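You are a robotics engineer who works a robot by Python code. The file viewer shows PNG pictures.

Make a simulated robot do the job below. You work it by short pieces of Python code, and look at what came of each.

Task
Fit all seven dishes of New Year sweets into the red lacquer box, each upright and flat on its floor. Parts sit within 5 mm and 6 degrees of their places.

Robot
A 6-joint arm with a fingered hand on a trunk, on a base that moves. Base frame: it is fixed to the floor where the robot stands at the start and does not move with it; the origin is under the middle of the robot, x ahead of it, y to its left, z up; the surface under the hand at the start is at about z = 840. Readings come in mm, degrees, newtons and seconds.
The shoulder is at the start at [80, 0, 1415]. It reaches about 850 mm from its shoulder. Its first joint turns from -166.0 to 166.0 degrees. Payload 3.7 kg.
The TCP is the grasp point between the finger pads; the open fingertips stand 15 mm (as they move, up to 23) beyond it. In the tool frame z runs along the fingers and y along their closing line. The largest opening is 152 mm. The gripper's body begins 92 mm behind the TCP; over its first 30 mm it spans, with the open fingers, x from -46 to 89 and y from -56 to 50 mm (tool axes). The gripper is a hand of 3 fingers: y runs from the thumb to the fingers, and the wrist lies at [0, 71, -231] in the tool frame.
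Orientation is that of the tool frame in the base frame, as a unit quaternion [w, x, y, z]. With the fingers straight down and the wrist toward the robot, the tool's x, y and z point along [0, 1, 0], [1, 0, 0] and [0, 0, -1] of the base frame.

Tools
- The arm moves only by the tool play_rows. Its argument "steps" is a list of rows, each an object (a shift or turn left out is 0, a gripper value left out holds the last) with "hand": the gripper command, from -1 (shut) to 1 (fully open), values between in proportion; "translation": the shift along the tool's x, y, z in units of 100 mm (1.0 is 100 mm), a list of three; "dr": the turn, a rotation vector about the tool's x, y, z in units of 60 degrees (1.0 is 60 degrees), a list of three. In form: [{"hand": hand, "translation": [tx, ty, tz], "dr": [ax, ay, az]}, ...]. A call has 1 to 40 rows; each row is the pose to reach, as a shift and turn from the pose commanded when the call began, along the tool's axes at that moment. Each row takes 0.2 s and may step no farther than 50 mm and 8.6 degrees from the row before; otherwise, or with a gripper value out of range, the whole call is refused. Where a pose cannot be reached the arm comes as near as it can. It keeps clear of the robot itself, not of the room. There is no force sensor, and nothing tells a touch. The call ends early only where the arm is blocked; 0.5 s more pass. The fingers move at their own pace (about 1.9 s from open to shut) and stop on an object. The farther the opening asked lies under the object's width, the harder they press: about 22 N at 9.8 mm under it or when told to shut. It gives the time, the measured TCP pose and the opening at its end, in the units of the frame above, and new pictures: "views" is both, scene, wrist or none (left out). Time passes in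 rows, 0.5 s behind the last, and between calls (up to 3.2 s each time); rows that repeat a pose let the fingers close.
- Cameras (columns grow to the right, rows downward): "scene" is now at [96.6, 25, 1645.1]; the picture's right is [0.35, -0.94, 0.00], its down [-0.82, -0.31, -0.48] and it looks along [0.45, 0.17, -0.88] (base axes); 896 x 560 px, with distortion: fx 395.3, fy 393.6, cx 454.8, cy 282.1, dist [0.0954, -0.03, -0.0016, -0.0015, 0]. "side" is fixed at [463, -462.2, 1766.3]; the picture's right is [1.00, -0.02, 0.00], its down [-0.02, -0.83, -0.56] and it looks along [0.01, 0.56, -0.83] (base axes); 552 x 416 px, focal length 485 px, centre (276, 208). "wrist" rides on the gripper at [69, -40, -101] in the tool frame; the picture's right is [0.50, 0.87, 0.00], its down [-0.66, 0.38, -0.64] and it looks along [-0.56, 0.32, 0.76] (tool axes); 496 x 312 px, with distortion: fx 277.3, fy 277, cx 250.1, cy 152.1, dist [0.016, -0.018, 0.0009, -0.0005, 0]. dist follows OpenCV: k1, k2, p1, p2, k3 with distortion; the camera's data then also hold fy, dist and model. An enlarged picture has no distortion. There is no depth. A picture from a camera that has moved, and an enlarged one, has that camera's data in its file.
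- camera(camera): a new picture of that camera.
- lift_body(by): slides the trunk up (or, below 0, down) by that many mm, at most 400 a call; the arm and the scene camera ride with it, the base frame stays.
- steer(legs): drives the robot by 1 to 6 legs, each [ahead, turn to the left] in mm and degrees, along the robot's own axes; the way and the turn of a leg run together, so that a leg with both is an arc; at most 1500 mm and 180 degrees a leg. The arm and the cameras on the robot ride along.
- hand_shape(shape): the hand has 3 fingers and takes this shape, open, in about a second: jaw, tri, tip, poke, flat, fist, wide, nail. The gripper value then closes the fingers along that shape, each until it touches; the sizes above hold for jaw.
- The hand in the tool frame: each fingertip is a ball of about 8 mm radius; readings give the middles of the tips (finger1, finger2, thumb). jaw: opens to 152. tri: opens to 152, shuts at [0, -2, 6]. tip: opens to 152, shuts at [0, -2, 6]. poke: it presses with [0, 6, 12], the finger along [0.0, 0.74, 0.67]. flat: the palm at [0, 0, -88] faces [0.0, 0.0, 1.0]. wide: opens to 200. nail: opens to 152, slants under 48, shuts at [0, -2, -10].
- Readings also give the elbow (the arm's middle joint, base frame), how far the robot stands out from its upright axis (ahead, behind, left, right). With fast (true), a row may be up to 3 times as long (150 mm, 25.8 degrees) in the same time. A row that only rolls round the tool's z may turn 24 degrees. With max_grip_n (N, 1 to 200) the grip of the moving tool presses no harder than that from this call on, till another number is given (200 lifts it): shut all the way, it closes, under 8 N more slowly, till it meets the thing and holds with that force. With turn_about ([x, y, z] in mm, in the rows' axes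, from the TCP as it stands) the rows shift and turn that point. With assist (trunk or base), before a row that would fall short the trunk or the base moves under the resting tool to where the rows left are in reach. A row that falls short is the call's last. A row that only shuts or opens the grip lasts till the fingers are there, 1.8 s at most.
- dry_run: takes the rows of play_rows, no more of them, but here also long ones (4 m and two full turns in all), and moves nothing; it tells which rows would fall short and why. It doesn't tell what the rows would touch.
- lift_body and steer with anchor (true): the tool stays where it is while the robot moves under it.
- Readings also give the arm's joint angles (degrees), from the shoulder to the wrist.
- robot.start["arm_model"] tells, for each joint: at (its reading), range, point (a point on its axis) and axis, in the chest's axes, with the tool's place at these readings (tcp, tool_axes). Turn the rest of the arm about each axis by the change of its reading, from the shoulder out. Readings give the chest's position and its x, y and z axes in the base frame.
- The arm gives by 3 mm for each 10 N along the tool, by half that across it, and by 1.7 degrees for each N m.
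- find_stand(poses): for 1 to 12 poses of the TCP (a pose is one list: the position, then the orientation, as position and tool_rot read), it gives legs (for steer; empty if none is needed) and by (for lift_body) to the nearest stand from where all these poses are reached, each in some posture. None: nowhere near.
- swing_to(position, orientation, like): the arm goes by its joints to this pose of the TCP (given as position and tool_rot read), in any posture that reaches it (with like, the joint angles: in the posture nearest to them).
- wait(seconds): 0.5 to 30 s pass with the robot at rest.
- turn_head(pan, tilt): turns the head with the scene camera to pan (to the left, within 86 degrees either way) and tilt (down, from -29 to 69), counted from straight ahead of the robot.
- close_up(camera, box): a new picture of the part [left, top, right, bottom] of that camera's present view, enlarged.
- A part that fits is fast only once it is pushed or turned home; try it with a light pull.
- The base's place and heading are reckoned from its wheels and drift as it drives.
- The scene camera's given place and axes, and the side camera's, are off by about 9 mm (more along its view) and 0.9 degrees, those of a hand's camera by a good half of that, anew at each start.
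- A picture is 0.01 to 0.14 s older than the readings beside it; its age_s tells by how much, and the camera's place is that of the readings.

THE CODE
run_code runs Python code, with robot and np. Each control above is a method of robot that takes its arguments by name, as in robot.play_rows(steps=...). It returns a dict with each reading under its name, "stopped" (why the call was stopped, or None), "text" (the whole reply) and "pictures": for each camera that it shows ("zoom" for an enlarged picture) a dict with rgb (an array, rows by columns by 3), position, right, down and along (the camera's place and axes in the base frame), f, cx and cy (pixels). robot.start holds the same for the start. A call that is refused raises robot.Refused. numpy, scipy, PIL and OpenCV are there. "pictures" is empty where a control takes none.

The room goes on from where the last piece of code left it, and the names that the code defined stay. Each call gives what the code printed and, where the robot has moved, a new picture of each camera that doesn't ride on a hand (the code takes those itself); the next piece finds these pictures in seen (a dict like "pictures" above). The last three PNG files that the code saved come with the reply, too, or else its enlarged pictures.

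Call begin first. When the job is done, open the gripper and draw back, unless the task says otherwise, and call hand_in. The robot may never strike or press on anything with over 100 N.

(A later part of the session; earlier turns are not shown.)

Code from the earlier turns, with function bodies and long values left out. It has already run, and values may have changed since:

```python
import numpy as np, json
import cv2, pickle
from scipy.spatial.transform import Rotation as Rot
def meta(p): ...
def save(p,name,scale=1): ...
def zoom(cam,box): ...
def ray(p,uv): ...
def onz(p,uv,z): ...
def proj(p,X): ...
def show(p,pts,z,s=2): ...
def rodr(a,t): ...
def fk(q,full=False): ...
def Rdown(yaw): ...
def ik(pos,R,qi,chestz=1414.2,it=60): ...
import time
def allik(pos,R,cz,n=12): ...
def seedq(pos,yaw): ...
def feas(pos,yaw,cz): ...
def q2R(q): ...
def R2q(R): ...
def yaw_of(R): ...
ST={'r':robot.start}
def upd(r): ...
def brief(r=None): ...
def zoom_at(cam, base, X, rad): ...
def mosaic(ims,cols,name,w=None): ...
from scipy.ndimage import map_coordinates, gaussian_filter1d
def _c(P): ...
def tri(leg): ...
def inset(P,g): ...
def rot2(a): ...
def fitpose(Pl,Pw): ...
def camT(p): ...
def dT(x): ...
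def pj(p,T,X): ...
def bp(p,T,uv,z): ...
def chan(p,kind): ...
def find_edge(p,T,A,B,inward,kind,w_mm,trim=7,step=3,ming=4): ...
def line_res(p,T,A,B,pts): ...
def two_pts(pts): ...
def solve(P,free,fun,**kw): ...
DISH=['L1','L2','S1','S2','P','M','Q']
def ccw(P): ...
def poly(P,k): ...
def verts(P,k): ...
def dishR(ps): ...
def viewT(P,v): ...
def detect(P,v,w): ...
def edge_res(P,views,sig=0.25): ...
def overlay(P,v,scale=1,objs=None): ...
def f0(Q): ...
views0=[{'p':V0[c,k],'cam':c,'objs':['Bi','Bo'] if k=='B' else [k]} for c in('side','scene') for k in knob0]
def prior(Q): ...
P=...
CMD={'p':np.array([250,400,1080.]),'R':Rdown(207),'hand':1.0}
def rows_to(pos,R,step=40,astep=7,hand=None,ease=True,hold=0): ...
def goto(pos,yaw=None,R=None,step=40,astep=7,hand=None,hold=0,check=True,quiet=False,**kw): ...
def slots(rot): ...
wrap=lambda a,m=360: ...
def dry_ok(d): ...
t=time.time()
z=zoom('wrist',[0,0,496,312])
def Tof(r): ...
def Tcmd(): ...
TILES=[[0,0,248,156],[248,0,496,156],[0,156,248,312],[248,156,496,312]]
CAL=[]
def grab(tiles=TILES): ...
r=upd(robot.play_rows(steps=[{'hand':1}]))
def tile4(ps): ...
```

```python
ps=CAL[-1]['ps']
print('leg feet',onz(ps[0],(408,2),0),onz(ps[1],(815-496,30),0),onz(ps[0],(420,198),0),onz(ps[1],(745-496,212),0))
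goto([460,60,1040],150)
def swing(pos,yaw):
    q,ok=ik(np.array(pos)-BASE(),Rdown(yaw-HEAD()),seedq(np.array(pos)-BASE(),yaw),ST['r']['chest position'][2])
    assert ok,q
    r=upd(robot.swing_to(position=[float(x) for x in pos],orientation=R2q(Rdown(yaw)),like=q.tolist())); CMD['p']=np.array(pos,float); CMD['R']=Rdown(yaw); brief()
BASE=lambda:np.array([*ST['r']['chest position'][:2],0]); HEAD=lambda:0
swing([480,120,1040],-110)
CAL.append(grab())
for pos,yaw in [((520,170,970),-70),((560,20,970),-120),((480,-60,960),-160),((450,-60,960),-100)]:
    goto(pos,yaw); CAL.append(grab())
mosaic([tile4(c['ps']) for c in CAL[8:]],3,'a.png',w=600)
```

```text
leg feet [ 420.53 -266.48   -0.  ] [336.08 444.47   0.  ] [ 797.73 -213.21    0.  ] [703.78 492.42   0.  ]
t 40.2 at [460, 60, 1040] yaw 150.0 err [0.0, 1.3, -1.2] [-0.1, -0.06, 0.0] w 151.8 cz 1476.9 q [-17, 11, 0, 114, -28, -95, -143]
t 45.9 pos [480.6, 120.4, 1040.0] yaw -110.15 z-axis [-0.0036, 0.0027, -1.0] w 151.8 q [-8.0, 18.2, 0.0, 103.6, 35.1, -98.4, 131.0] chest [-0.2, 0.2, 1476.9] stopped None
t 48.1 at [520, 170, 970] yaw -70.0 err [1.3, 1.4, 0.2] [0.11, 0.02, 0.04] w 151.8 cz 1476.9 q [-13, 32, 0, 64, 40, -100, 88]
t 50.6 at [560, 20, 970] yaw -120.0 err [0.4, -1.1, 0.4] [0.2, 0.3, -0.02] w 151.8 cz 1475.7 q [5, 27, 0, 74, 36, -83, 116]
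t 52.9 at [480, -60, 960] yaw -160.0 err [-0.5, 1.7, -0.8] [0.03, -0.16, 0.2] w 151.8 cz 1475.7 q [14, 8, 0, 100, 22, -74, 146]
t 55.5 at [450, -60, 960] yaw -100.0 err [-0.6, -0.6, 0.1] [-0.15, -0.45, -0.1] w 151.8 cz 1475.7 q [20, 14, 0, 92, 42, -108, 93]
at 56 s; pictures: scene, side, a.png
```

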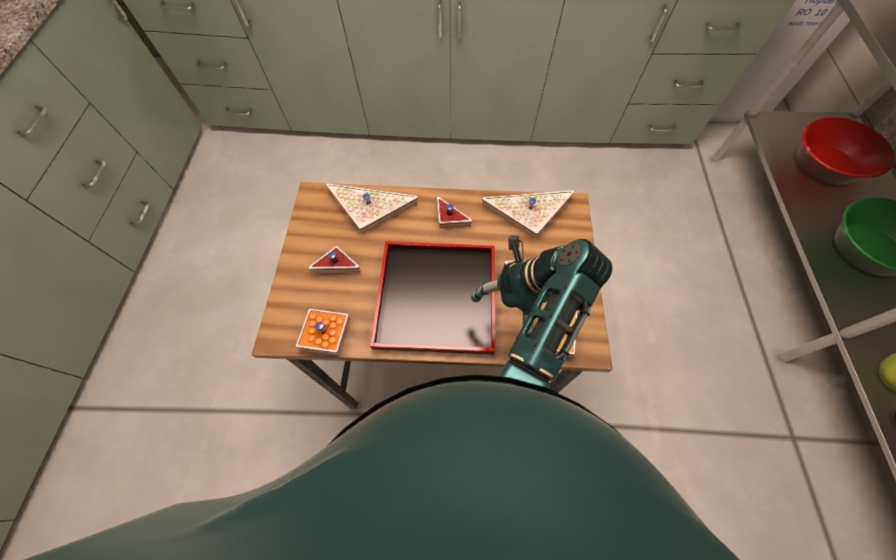

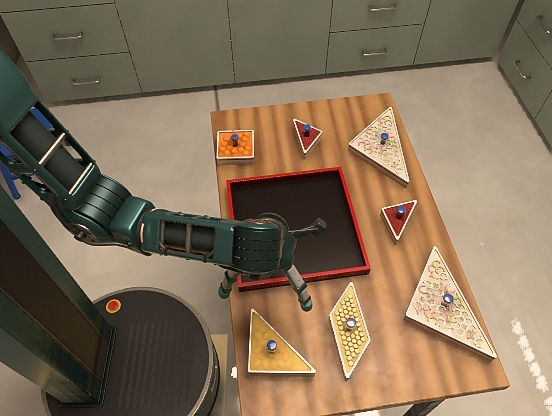

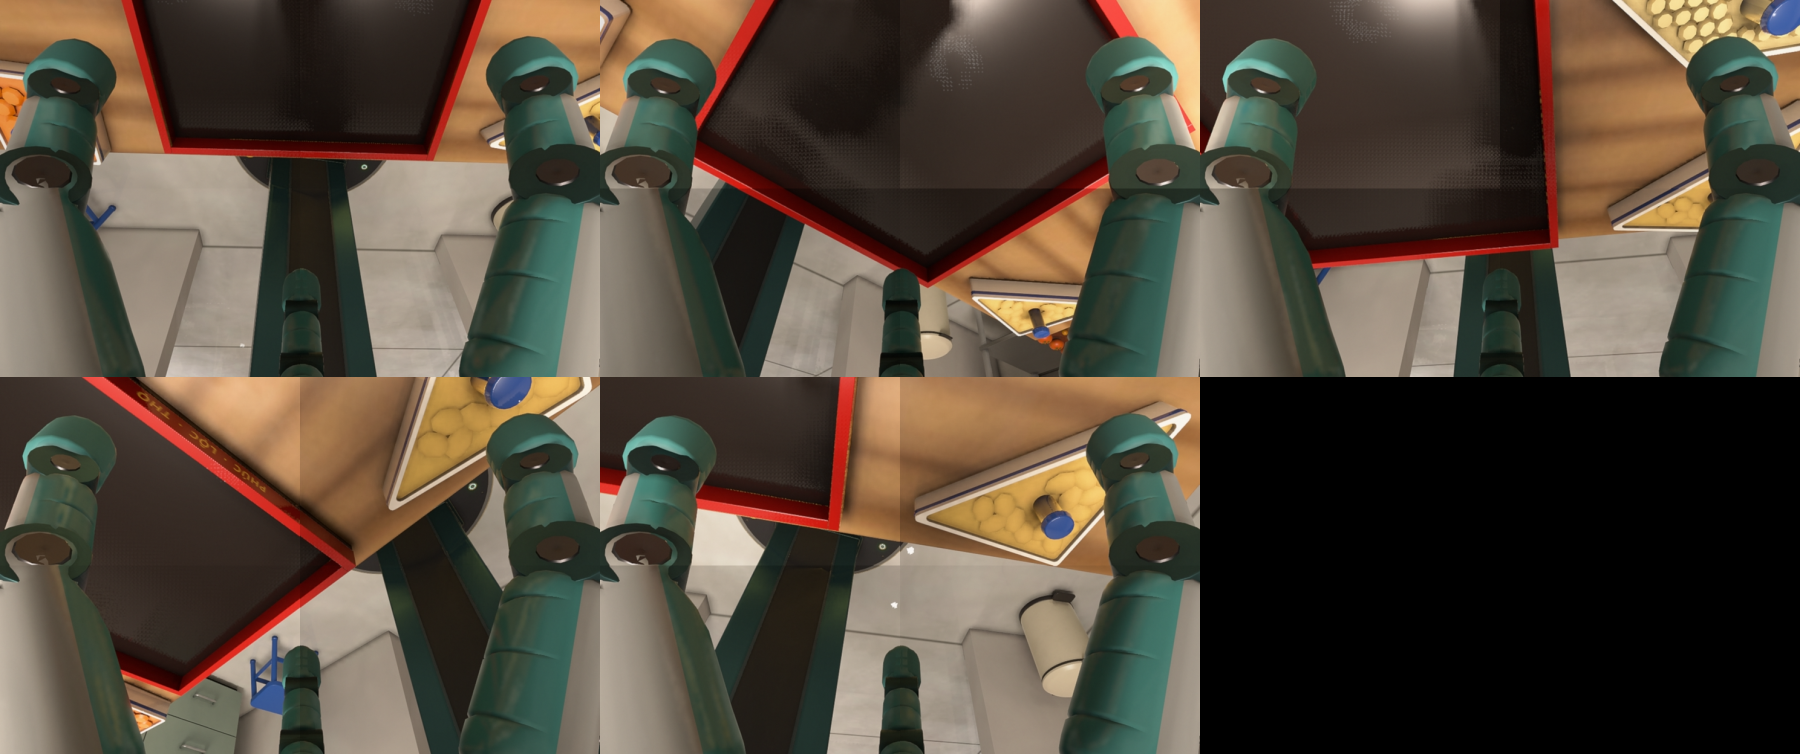

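```python
lib2=r'''
def find_edge(p,T,A,B,inward,kind,w_mm,trim=7,step=3,ming=4,vis=None):
    L=np.linalg.norm(B-A); ts=np.arange(trim,L-trim+1e-6,step)/L
    X=A+ts[:,None]*(B-A); E=np.zeros((0,2))
    X=X[((X-T[:3,3])@T[:3,2])>30]
    if len(X)<4: return E
    im=chan(p,kind); H,W=im.shape
    U=pj(p,T,X); ok=(U[:,0]>2)&(U[:,0]<W-3)&(U[:,1]>2)&(U[:,1]<H-3); X=X[ok]; U=U[ok]
    if vis is not None and len(X): ok=vis(X); X=X[ok]; U=U[ok]
    if len(X)<4: return E
    t=pj(p,T,X+(B-A)/L)-U; sc=np.linalg.norm(t,axis=1); t/=sc[:,None]
    n=np.c_[-t[:,1],t[:,0]]; dn=((pj(p,T,X+inward)-U)*n).sum(1); n*=np.sign(dn)[:,None]
    out=[]; rgb=p['rgb']
    for u,tt,nn,s,dd in zip(U,t,n,sc,np.abs(dn)):
        if dd<0.5: continue
        w=max(2.0,w_mm*dd); ss=np.arange(-w-3,w+3.01,.25); tl=np.linspace(-1,1,5)*min(s*step/2,4)
        G=u+ss[:,None,None]*nn+tl[None,:,None]*tt
        if G[...,0].min()<1 or G[...,1].min()<1 or G[...,0].max()>W-2 or G[...,1].max()>H-2: continue
        pr=map_coordinates(im,[G[...,1],G[...,0]],order=1).mean(1)
        g=gaussian_filter1d(pr,3,order=1,mode='nearest')*4
        pk=[i for i in range(12,len(g)-12) if g[i]>ming and g[i]>=g[i-1] and g[i]>g[i+1]]
        pk.sort(key=lambda i:-g[i])
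        for i in pk[:4]:
            de=(g[i-1]-g[i+1])/(2*(g[i-1]-2*g[i]+g[i+1])); e=u+(ss[i]+de*.25)*nn
            def col(o):
                c=np.round(e+nn*o).astype(int); return rgb[min(max(c[1],0),H-1),min(max(c[0],0),W-1)].astype(float)
            ci=col(max(1.5,1.2*dd)); co=col(-max(2,1.0*dd))
            if co[1]>co[0]+8 and co[1]>co[2]-3: continue      # teal finger outside
            if kind=='w':
                if ci.min()<125 or ci[2]<0.74*ci[0] or ci[1]>ci[0]+8: continue
            elif kind in('r','rg'):
                if ci[0]<110 or ci[0]<1.25*ci[1] or ci[1]>ci[2]*1.25+12: continue
            out.append(e); break
    out=np.array(out).reshape(-1,2)
    if len(out)<4: return E
    best=None; rg=np.random.default_rng(1)
    for k in range(50):
        i,j=rg.choice(len(out),2,replace=False); d=out[j]-out[i]; d/=np.linalg.norm(d)+1e-9
        if abs(d[0]*t[0,1]-d[1]*t[0,0])>0.12: continue
        e=np.abs((out-out[i])@[-d[1],d[0]]); m=e<0.6
        if best is None or m.sum()>best.sum(): best=m
    if best is None or best.sum()<4: return E
    return out[best]
def detect(P,v,w):
    T=viewT(P,v); v['obs']=[]
    for k in v['objs']:
        V=verts(P,k); n=len(V)
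        for i in range(n):
            A,B=V[i],V[(i+1)%n]; d=(B-A)/np.linalg.norm(B-A); inw=np.array([-d[1],d[0],0])
            kind='w'
            if k=='Bi':
                inw=-inw; kind='r'
            if k=='Bo': kind='r' if (T[:3,3]-A)@inw<-20 else 'rg'
            pts=find_edge(v['p'],T,A,B,inw,kind,w,trim=12 if k[0]=='B' else 9,step=v.get('step',3),vis=v.get('vis'))
            if len(pts)>=5: v['obs'].append((k,i,two_pts(pts),pts))
'''
exec(lib2)
def wviews(c,name,objs):
    P.setdefault(name,np.zeros(6))
    return [{'p':p,'cam':'wrist','objs':objs,'nz':name,'c':np.array(c['r']['position'])} for p in c['ps']]
WV=[wviews(c,'n%d'%i,['Bi','Bo']+DISH) for i,c in enumerate(CAL)]
s_=992/600
def tuv(i,u,v):
    u*=s_;v*=s_; t=int(u>=496)+2*int(v>=312); return WV[i][t],np.array([u%496,v%312])
man=[(0,121,190),(0,414,157),(1,111,191),(1,365,288),(2,418,205),(4,408,281),(4,180,320),(4,352,13),(8,166,153),(8,432,160),(9,328,287),(10,358,247),(11,356,190),(11,178,317),(12,238,152)]
def shiftP(P,x):
    Q=dict(P); c=np.array([500,100])
    for k in DISH+['B']: Q[k]=np.r_[rot2(x[3])@(P[k][:2]-c)+c+x[:2],P[k][2]+x[3]]
    Q['zt']=P['zt']+x[2]; return Q
P['sh']=np.zeros(4)
def f1(Q):
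    Q2=shiftP(Q,Q['sh']); V=verts(Q2,'Bo'); o=[]
    for i,u,v in man:
        vw,uv=tuv(i,u,v); e=pj(vw['p'],viewT(Q2,vw),V)-uv; o.append(e[np.argmin(np.linalg.norm(e,axis=1))]/3)
    return np.concatenate(o+[Q['wrist']/[4,4,4,.5,.5,.5]])
Q,sd,r=solve(P,['sh','wrist'],f1); print(Q['sh'],Q['wrist'],(r.fun*3).round(1))
P1=shiftP(Q,Q['sh'])
for vs in WV:
    for v in vs: detect(P1,v,3)
mosaic([tile4([overlay(P1,v) for v in vs]) for vs in WV[:12]],3,'a.png',w=640)
```

```text
[ 3.94  0.5  -5.34 -0.17] [ 0.32 -6.62 -4.94 -0.37  0.06  0.21] [-4.  -1.7 -2.8 -0.6  2.6  1.   4.2  1.4 -1.9  2.3 -0.6  0.1 -1.2  1.1  2.4 -3.2  3.2  1.5  1.3  3.  -1.8 -0.3  0.3 -0.7 -3.8 -1.4  3.9  0.5 -0.6 -1.   0.2
 -5.  -3.7 -2.2  0.4  1.3]
at 56 s; pictures: a.png
```

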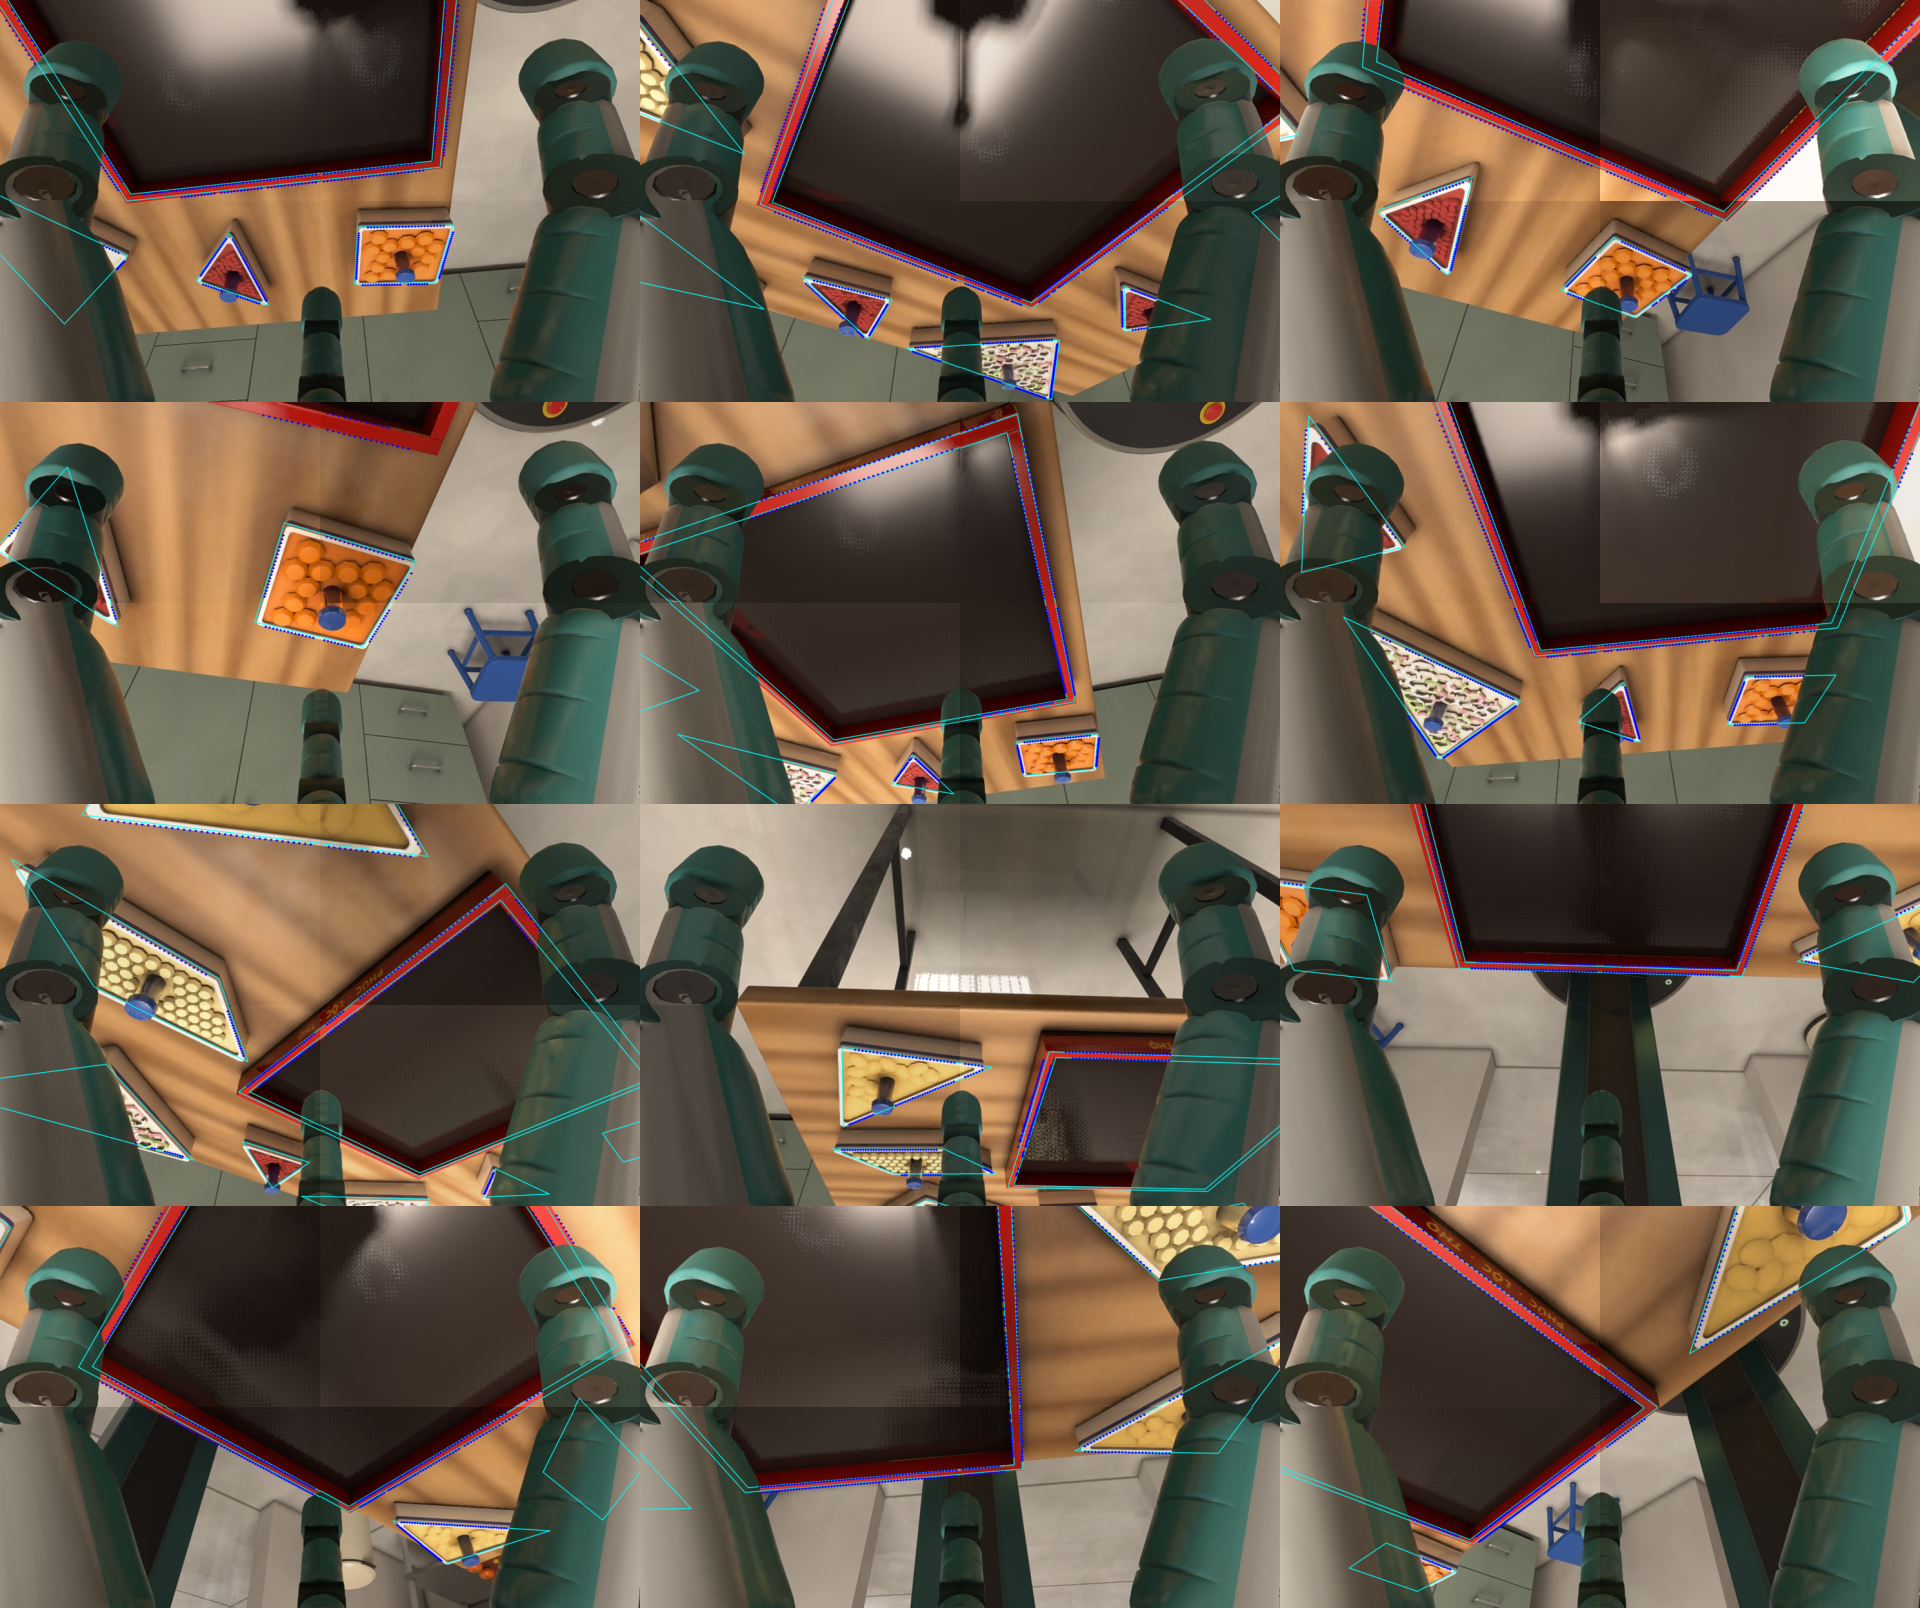

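```python
P=P1; P['pc']=np.zeros(2)
for v in views0: pass
P,sd,r=solve(P,['side','scene'],lambda Q:edge_res(Q,views0,2.0))
allW=[v for vs in WV for v in vs]
NZ=['n%d'%i for i in range(len(CAL))]
def edge_res(P,views,sig=0.25):
    out=[]; VV={}; TT={}
    for v in views:
        if not v['obs']: continue
        key=(v['cam'],v.get('nz'),tuple(v['p']['position']),tuple(v['p']['along']))
        if key not in TT: TT[key]=viewT(P,v)
        T=TT[key]
        for k,i,tp,pts in v['obs']:
            if k not in VV: VV[k]=verts(P,k)
            V=VV[k]; out.append(line_res(v['p'],T,V[i],V[(i+1)%len(V)],tp+P['pc'])/sig*min(1,np.sqrt(len(pts)/15))*(.5 if k=='Bo' else 1))
    return np.concatenate(out) if out else np.zeros(0)
def prior2(Q): return np.r_[Q['side']/[9,9,12,.9,.9,.9],Q['scene']/[9,9,12,.9,.9,.9],Q['wrist']/[4,4,5,.5,.5,.5],(Q['zt']-840)/3,(Q['h']-27)/.1,np.concatenate([Q[n]/[.8,.8,.8,.15,.15,.15] for n in NZ])]
free=['a','g','zt','h','bi','bo','bh','B','side','scene','wrist','pc']+DISH+NZ
for w,sg in ((2.5,1.),(1.2,.4),(0.8,.3)):
    t=time.time()
    for v in views0+allW: detect(P,v,w)
    P,sd,r=solve(P,free,lambda Q:np.r_[edge_res(Q,views0+allW,sg),prior2(Q)],n=12)
    print(w,len(r.fun),np.median(np.abs(r.fun)),np.percentile(np.abs(r.fun),95),np.abs(r.fun).max(),time.time()-t)
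for k in free[:-len(NZ)]: print(k,np.round(P[k],2),np.round(sd[k],2))
for n,c in zip(NZ,CAL):
    Tr=Tof(c['r']); e=np.r_[c['cmd'][:3,3]-Tr[:3,3],np.degrees(Rot.from_matrix(c['cmd'][:3,:3]@Tr[:3,:3].T).as_rotvec())]
    print(n,'true-read',P[n],'true-cmd',P[n]-e)
```

```text
2.5 574 0.14626004116026792 0.6489815980267101 2.5523270761691843 38.27911019325256
1.2 630 0.2834316038249476 1.0211545954267094 6.976987209093557 36.91402292251587
0.8 638 0.3544716117047386 1.2580821570312648 3.9264710258647524 42.109031200408936
a 261.0 0.6
g 0.62 0.05
zt 839.13 2.8
h 27.0 0.1
bi 261.51 0.48
bo 277.31 0.51
bh 25.94 0.13
B [503.91 119.44   7.79] [0.35 0.35 0.11]
side [-1.56  1.21 -2.95  0.27 -0.46 -0.23] [1.25 1.73 2.96 0.03 0.07 0.1 ]
scene [ -0.19 -11.14  -2.25  -0.9    0.47  -0.35] [1.06 1.48 2.93 0.03 0.07 0.1 ]
wrist [-0.1  -3.38 -8.02 -0.3   0.22  0.2 ] [0.44 1.83 2.18 0.05 0.09 0.1 ]
pc [0.38 0.11] [0.22 0.23]
L1 [732.29 349.68 -43.72] [0.8  0.85 0.12]
L2 [797.5  -78.2  -29.25] [0.78 0.8  0.13]
S1 [544.08 381.05 146.78] [0.72 0.69 0.13]
S2 [738.6  130.63 -75.11] [0.62 0.67 0.13]
P [ 603.27 -124.83  100.14] [0.58 0.57 0.12]
M [ 453.07 -166.15   -1.44] [0.57 0.56 0.12]
Q [366.07 350.84   1.42] [0.7  0.62 0.13]
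n0 true-read [ 0.38  0.31 -0.12 -0.03 -0.08 -0.01] true-cmd [ 0.08  3.31  0.58 -0.19 -0.04 -0.  ]
n1 true-read [-1.01  0.87  1.    0.12 -0.03  0.19] true-cmd [-1.51  2.07  0.2   0.01 -0.16  0.06]
n2 true-read [-0.07  0.25 -0.3   0.12 -0.05 -0.3 ] true-cmd [-0.27  1.85  0.7  -0.04 -0.22 -0.19]
n3 true-read [ 0.63 -0.03 -0.41  0.02 -0.12  0.22] true-cmd [ 1.23 -0.23 -0.61  0.02 -0.12  0.24]
n4 true-read [-0.01 -0.55  0.03 -0.04  0.01 -0.04] true-cmd [ 0.29 -1.15  0.63  0.22  0.01 -0.14]
n5 true-read [ 0.03 -0.03  0.23 -0.01  0.04 -0.06] true-cmd [ 0.43 -0.73  2.23  0.33  0.37  0.1 ]
n6 true-read [-0.46 -1.45 -0.13 -0.05  0.15  0.2 ] true-cmd [-1.66 -1.95  0.47  0.1  -0.05  0.23]
n7 true-read [ 0.45  0.6  -0.17  0.16 -0.02 -0.01] true-cmd [-0.05  0.9  -0.77  0.12 -0.25  0.18]
n8 true-read [-1.39 -0.31  1.16 -0.06  0.09  0.08] true-cmd [-0.79  0.09  1.16  0.09  0.3  -0.06]
n9 true-read [-0.29 -0.12  0.11  0.08 -0.   -0.15] true-cmd [ 1.01  1.28  0.31  0.19  0.02 -0.12]
n10 true-read [-0.18  0.04 -0.04  0.02  0.02  0.23] true-cmd [ 0.22 -1.06  0.36  0.22  0.33  0.22]
n11 true-read [ 0.61  0.07 -0.16  0.09  0.01 -0.11] true-cmd [ 0.11  1.77 -0.96  0.12 -0.15  0.1 ]
n12 true-read [ 0.58 -0.08 -0.42 -0.09 -0.1  -0.2 ] true-cmd [-0.02 -0.68 -0.32 -0.24 -0.55 -0.29]
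at 56 s; pictures: none, as the robot has not moved
```

```python
def circ(c,r,n=60):
    t=np.linspace(0,2*np.pi,n); return np.c_[c[0]+r*np.cos(t),c[1]+r*np.sin(t),np.full(n,c[2])]
def draw(v,curves,center,half,scale,P_=None):
    P_=P_ or P; T=viewT(P_,v); c=pj(v['p'],T,np.array(center,float))[0]; x0,y0=int(c[0]-half),int(c[1]-half)
    M=np.array([[scale,0,-x0*scale+(scale-1)/2],[0,scale,-y0*scale+(scale-1)/2]],float)
    im=cv2.warpAffine(v['p']['rgb'],M,(int(2*half*scale),)*2,flags=cv2.INTER_CUBIC)
    for C,col in curves:
        U=(pj(v['p'],T,C)-P_['pc'])@M[:,:2].T+M[:,2]; cv2.polylines(im,[np.round(U*16).astype(np.int32)],False,col,1,cv2.LINE_AA,4)
    return im
zr=P['zt']+P['h']; ims=[]
for v in views0:
    k=v['objs'][0]
    if k in('Q','S1','S2','L1','P','M'):
        x,y=P[k][:2]
        ims.append(draw(v,[(circ([x,y,zr+30],10),(0,255,0)),(circ([x,y,zr-3],8),(0,255,255))],[x,y,zr+12],60,4))
mosaic(ims,4,'a.png')
v=views0[6]; V=verts(P,'Q'); V=np.r_[V,V[:1]]
im1=draw(v,[(V-[0,0,d],(0,255,0)) for d in (0,20,25,30)],[*P['Q'][:2],zr-10],200,2.5)
v=views0[7]; V=verts(P,'Bi'); V=np.r_[V,V[:1]];Vo=verts(P,'Bo'); Vo=np.r_[Vo,Vo[:1]]
im2=draw(v,[(V-[0,0,d],(0,255,0)) for d in (0,20)],V[2]-[20,20,10],60,8)
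im3=draw(v,[(Vo-[0,0,d],(0,255,0)) for d in (0,20,25)],Vo[0]-[-20,-20,10],60,8)
mosaic([im1,im2,im3],3,'b.png')
```

```text
at 56 s; pictures: a.png
```

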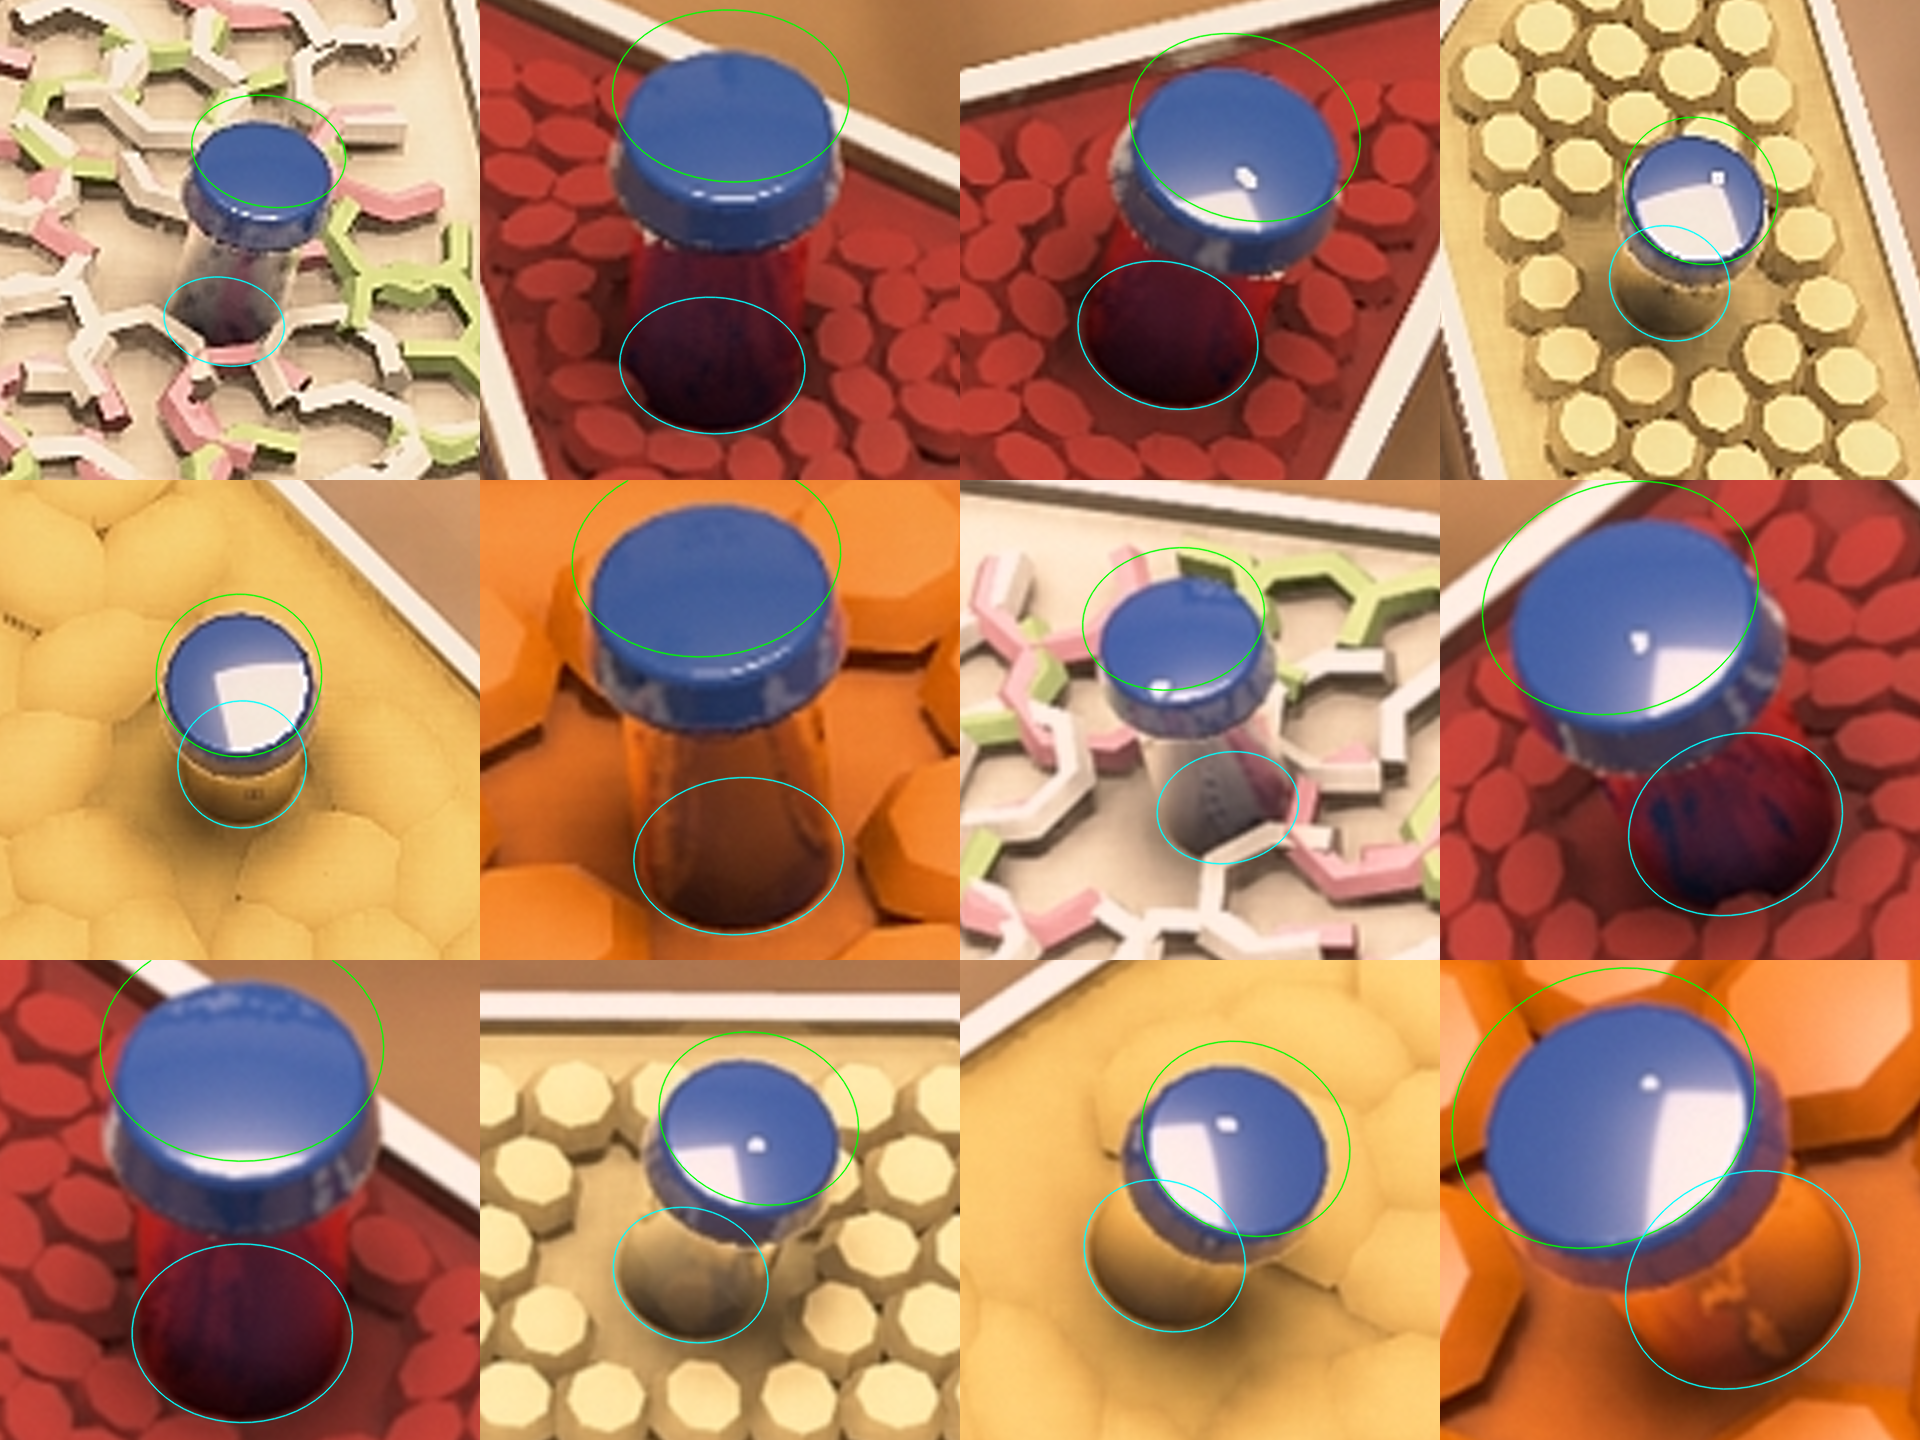

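View /workdir/runs/start0/b.png

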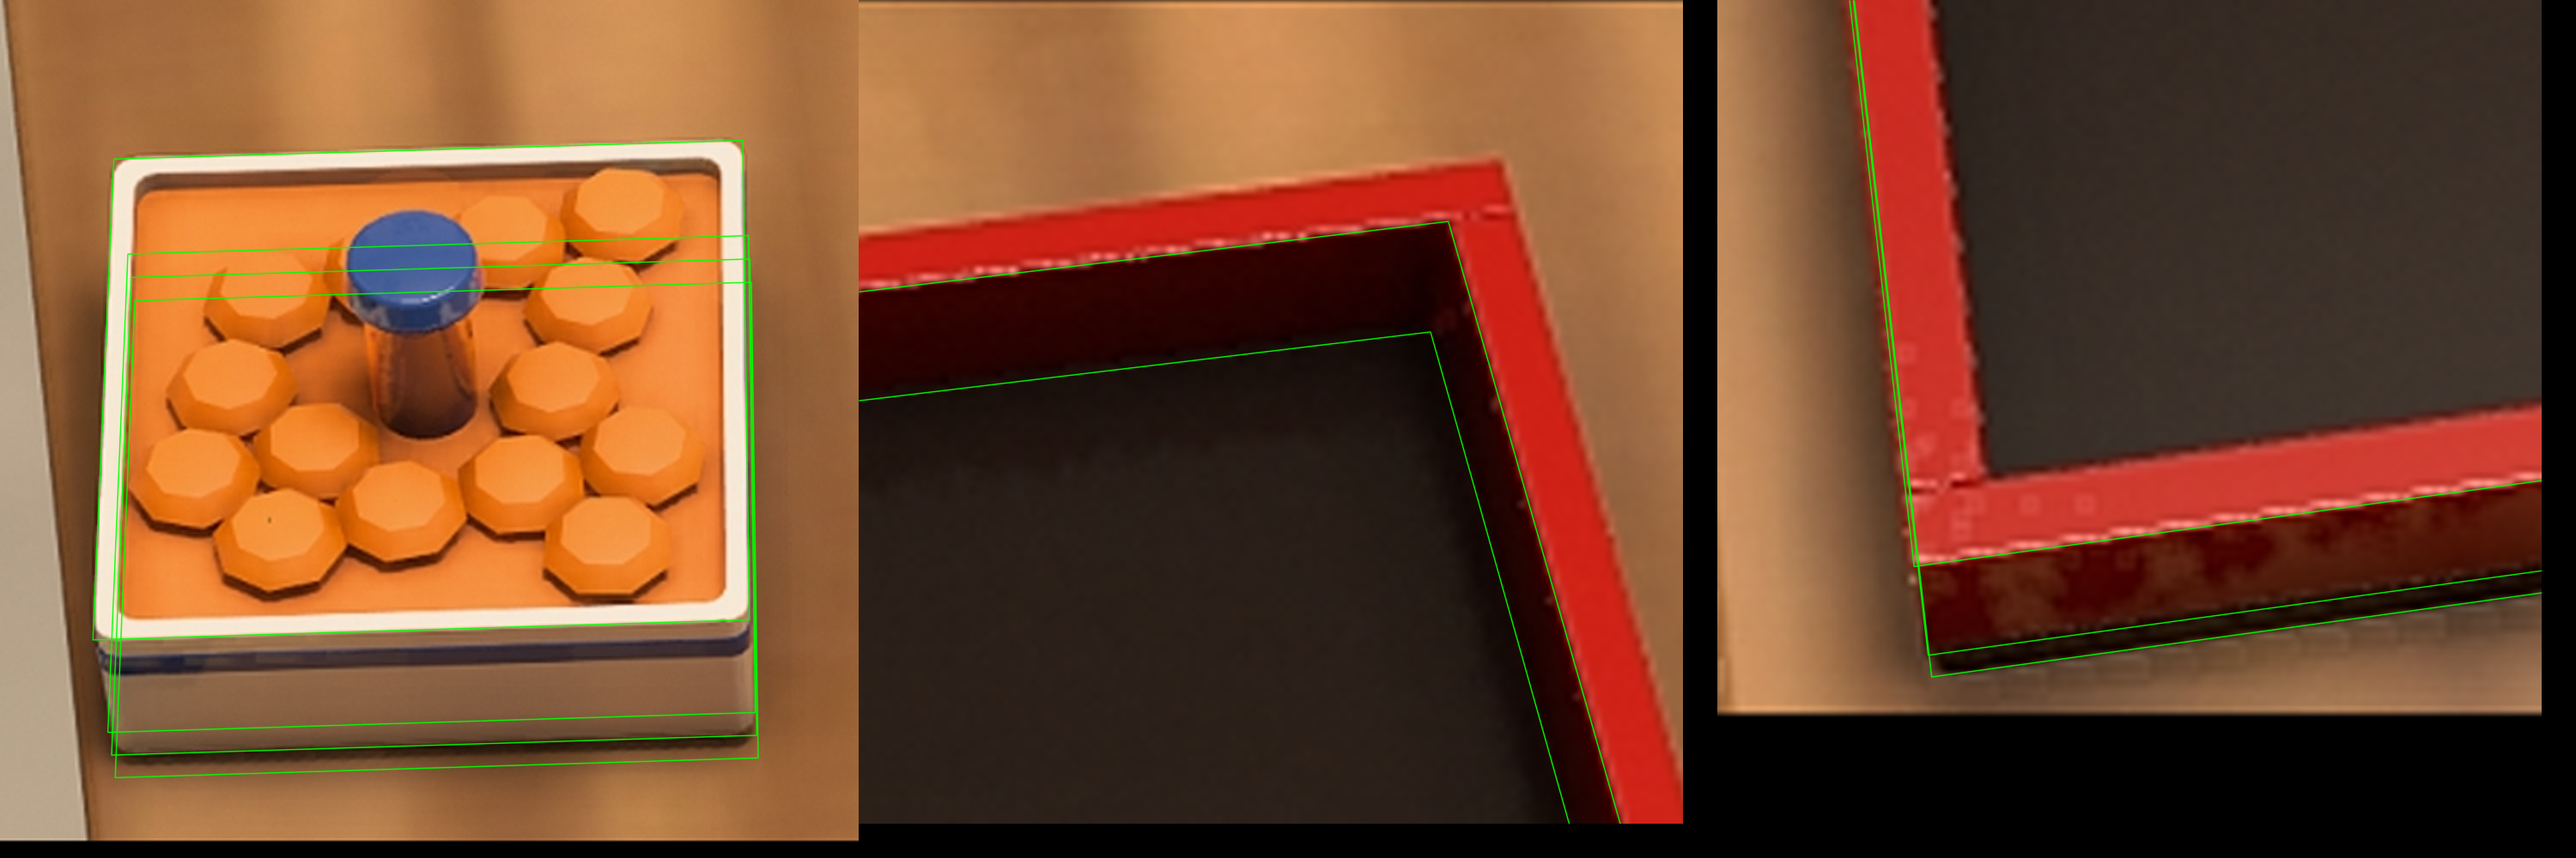

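```python
def Rt(yaw,ax,ay): return Rot.from_rotvec(np.radians([ax,ay,0])).as_matrix()@Rdown(yaw)
n0=len(CAL)
for pos,R in [((480,100,970),Rt(-110,0,-25)),((480,100,970),Rt(-130,25,0)),((470,100,980),Rt(-130,-25,0)),((440,100,980),Rt(-140,0,20))]:
    try:
        goto(pos,R=R); CAL.append(grab())
    except RuntimeError as e: print(str(e)[:200])
for i in range(n0,len(CAL)):
    WV.append(wviews(CAL[i],'n%d'%i,['Bi','Bo']+DISH))
mosaic([tile4([overlay(P,v) for v in vs]) for vs in WV[n0:]],2,'a.png',w=640)
```

```text
t 57.6 at [480, 100, 970] yaw -108.3 err [0.7, -1.0, -0.1] [0.06, 0.02, -0.03] w 151.8 cz 1475.7 q [-6, -2, 0, 107, 36, -66, 104]
t 60.0 at [480, 100, 970] yaw -132.8 err [-0.1, 1.3, 0.3] [0.37, 0.09, 0.1] w 151.8 cz 1475.7 q [8, 10, 0, 90, 57, -77, 127]
t 62.6 at [470, 100, 980] yaw -132.8 err [-1.0, 1.3, -0.7] [-0.07, 0.02, -0.03] w 151.8 cz 1475.7 q [-23, 14, 0, 96, -3, -85, 147]
t 64.5 at [440, 100, 980] yaw -138.2 err [-1.1, 0.1, -0.6] [0.15, 0.0, -0.14] w 151.8 cz 1475.7 q [-8, 17, 0, 93, 23, -93, 157]
at 65 s; pictures: scene, side, a.png
```

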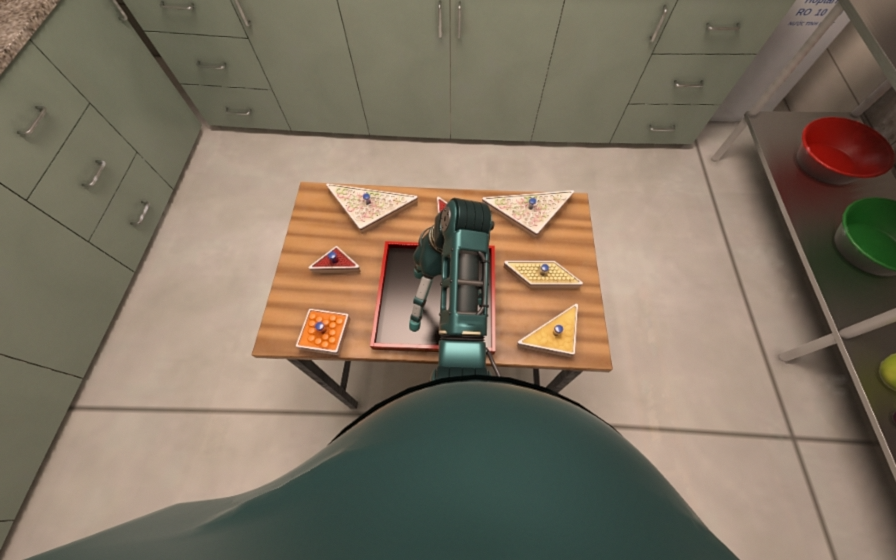

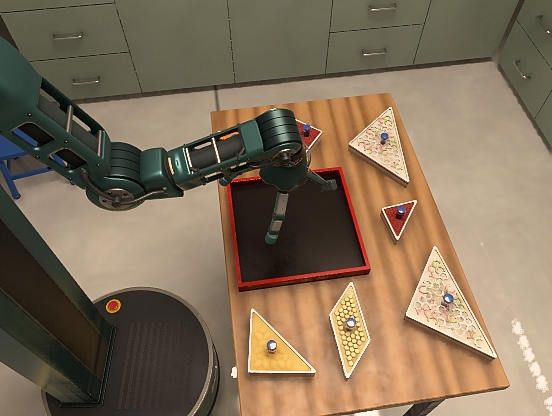

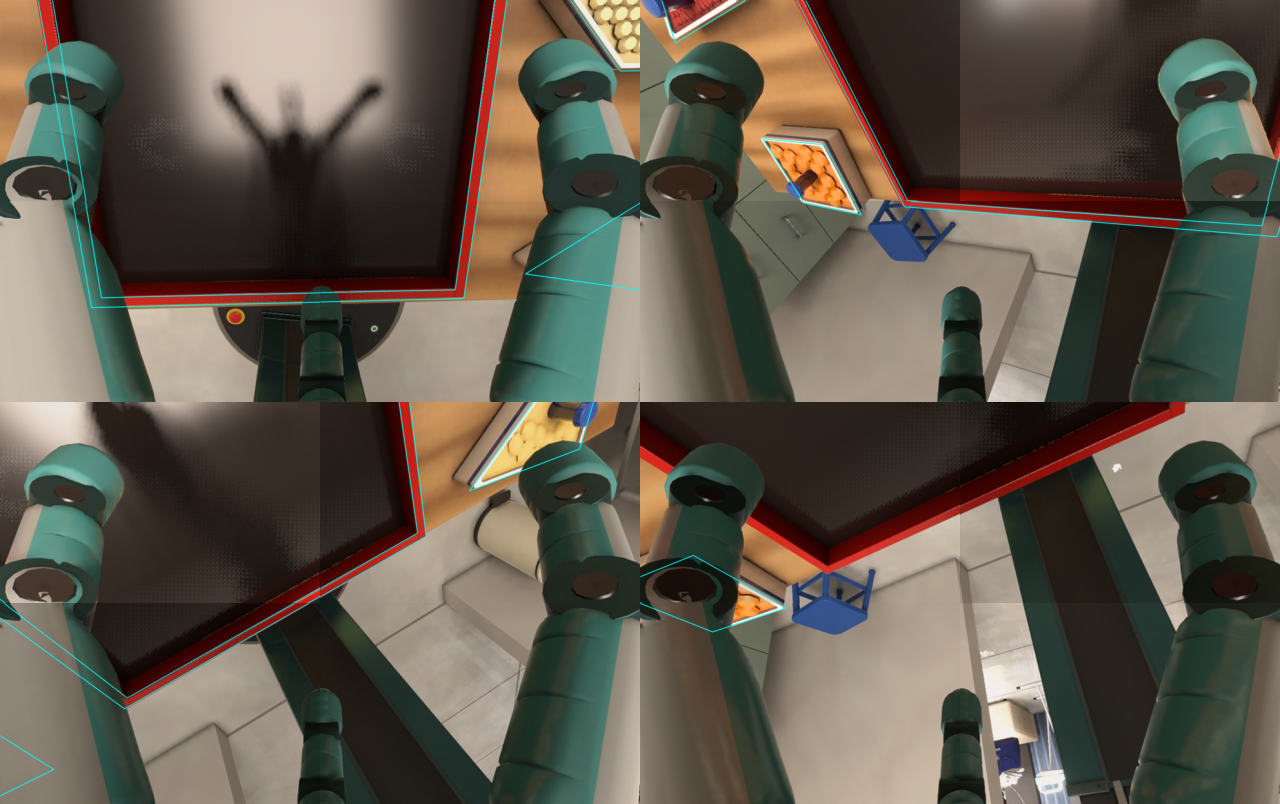

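```python
allW=[v for vs in WV for v in vs]; NZ=['n%d'%i for i in range(len(CAL))]
P['zt']+=1; P['bh']-=1; P['h']=26.
def prior2(Q): return np.r_[Q['side']/[9,9,12,.9,.9,.9],Q['scene']/[9,9,12,.9,.9,.9],Q['wrist']/[4,4,5,.5,.5,.5],(Q['zt']-840)/5,np.concatenate([Q[n]/[.7,.7,.7,.13,.13,.13] for n in NZ])]
free=['a','g','zt','bi','bo','bh','B','side','scene','wrist','pc']+DISH+NZ
for w,sg in ((2.5,.5),(0.8,.3)):
    t=time.time()
    for v in (allW[-16:] if w>1 else views0+allW): detect(P,v,w)
    P,sd,r=solve(P,free,lambda Q:np.r_[edge_res(Q,views0+allW,sg),prior2(Q)],n=10)
    print(w,len(r.fun),np.median(np.abs(r.fun)),np.percentile(np.abs(r.fun),95),np.abs(r.fun).max(),time.time()-t)
for k in free[:-len(NZ)]+NZ[-4:]: print(k,np.round(P[k],2),np.round(sd[k],2))
PCAL=dict(P)
```

```text
2.5 733 0.2364967547660939 0.9279237971497649 2.099980488218762 66.30246186256409
0.8 739 0.35272948885439825 1.2410677815711613 3.9071614845041345 66.6233274936676
a 261.11 0.57
g 0.62 0.05
zt 841.86 1.09
bi 261.58 0.44
bo 277.38 0.47
bh 24.97 0.08
B [504.   119.58   7.75] [0.3 0.3 0.1]
side [-1.99  0.03 -4.58  0.26 -0.43 -0.19] [1.12 0.92 1.87 0.03 0.06 0.08]
scene [ -0.59 -11.93  -3.97  -0.89   0.49  -0.32] [1.   0.82 1.68 0.03 0.06 0.09]
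wrist [-0.03 -2.16 -9.3  -0.3   0.21  0.27] [0.38 0.74 0.88 0.05 0.08 0.09]
pc [0.38 0.1 ] [0.21 0.22]
L1 [732.64 349.74 -43.76] [0.69 0.78 0.11]
L2 [797.54 -78.31 -29.3 ] [0.72 0.69 0.11]
S1 [544.37 381.25 146.74] [0.63 0.62 0.12]
S2 [738.77 130.62 -75.15] [0.55 0.59 0.12]
P [ 603.2  -124.81  100.09] [0.51 0.51 0.11]
M [ 452.93 -166.02   -1.48] [0.48 0.53 0.11]
Q [366.3  351.15   1.38] [0.63 0.53 0.12]
n13 [-0.5  -0.   -0.37 -0.04  0.01 -0.04] [0.58 0.33 0.28 0.08 0.11 0.07]
n14 [-0.46 -0.31  0.16 -0.12  0.04  0.19] [0.46 0.54 0.4  0.07 0.08 0.08]
n15 [ 0.47 -0.17  0.05 -0.12 -0.11 -0.01] [0.59 0.56 0.57 0.1  0.15 0.08]
n16 [-0.35 -0.76  0.25 -0.09  0.01 -0.1 ] [0.62 0.56 0.56 0.1  0.11 0.09]
at 65 s; pictures: none, as the robot has not moved
```

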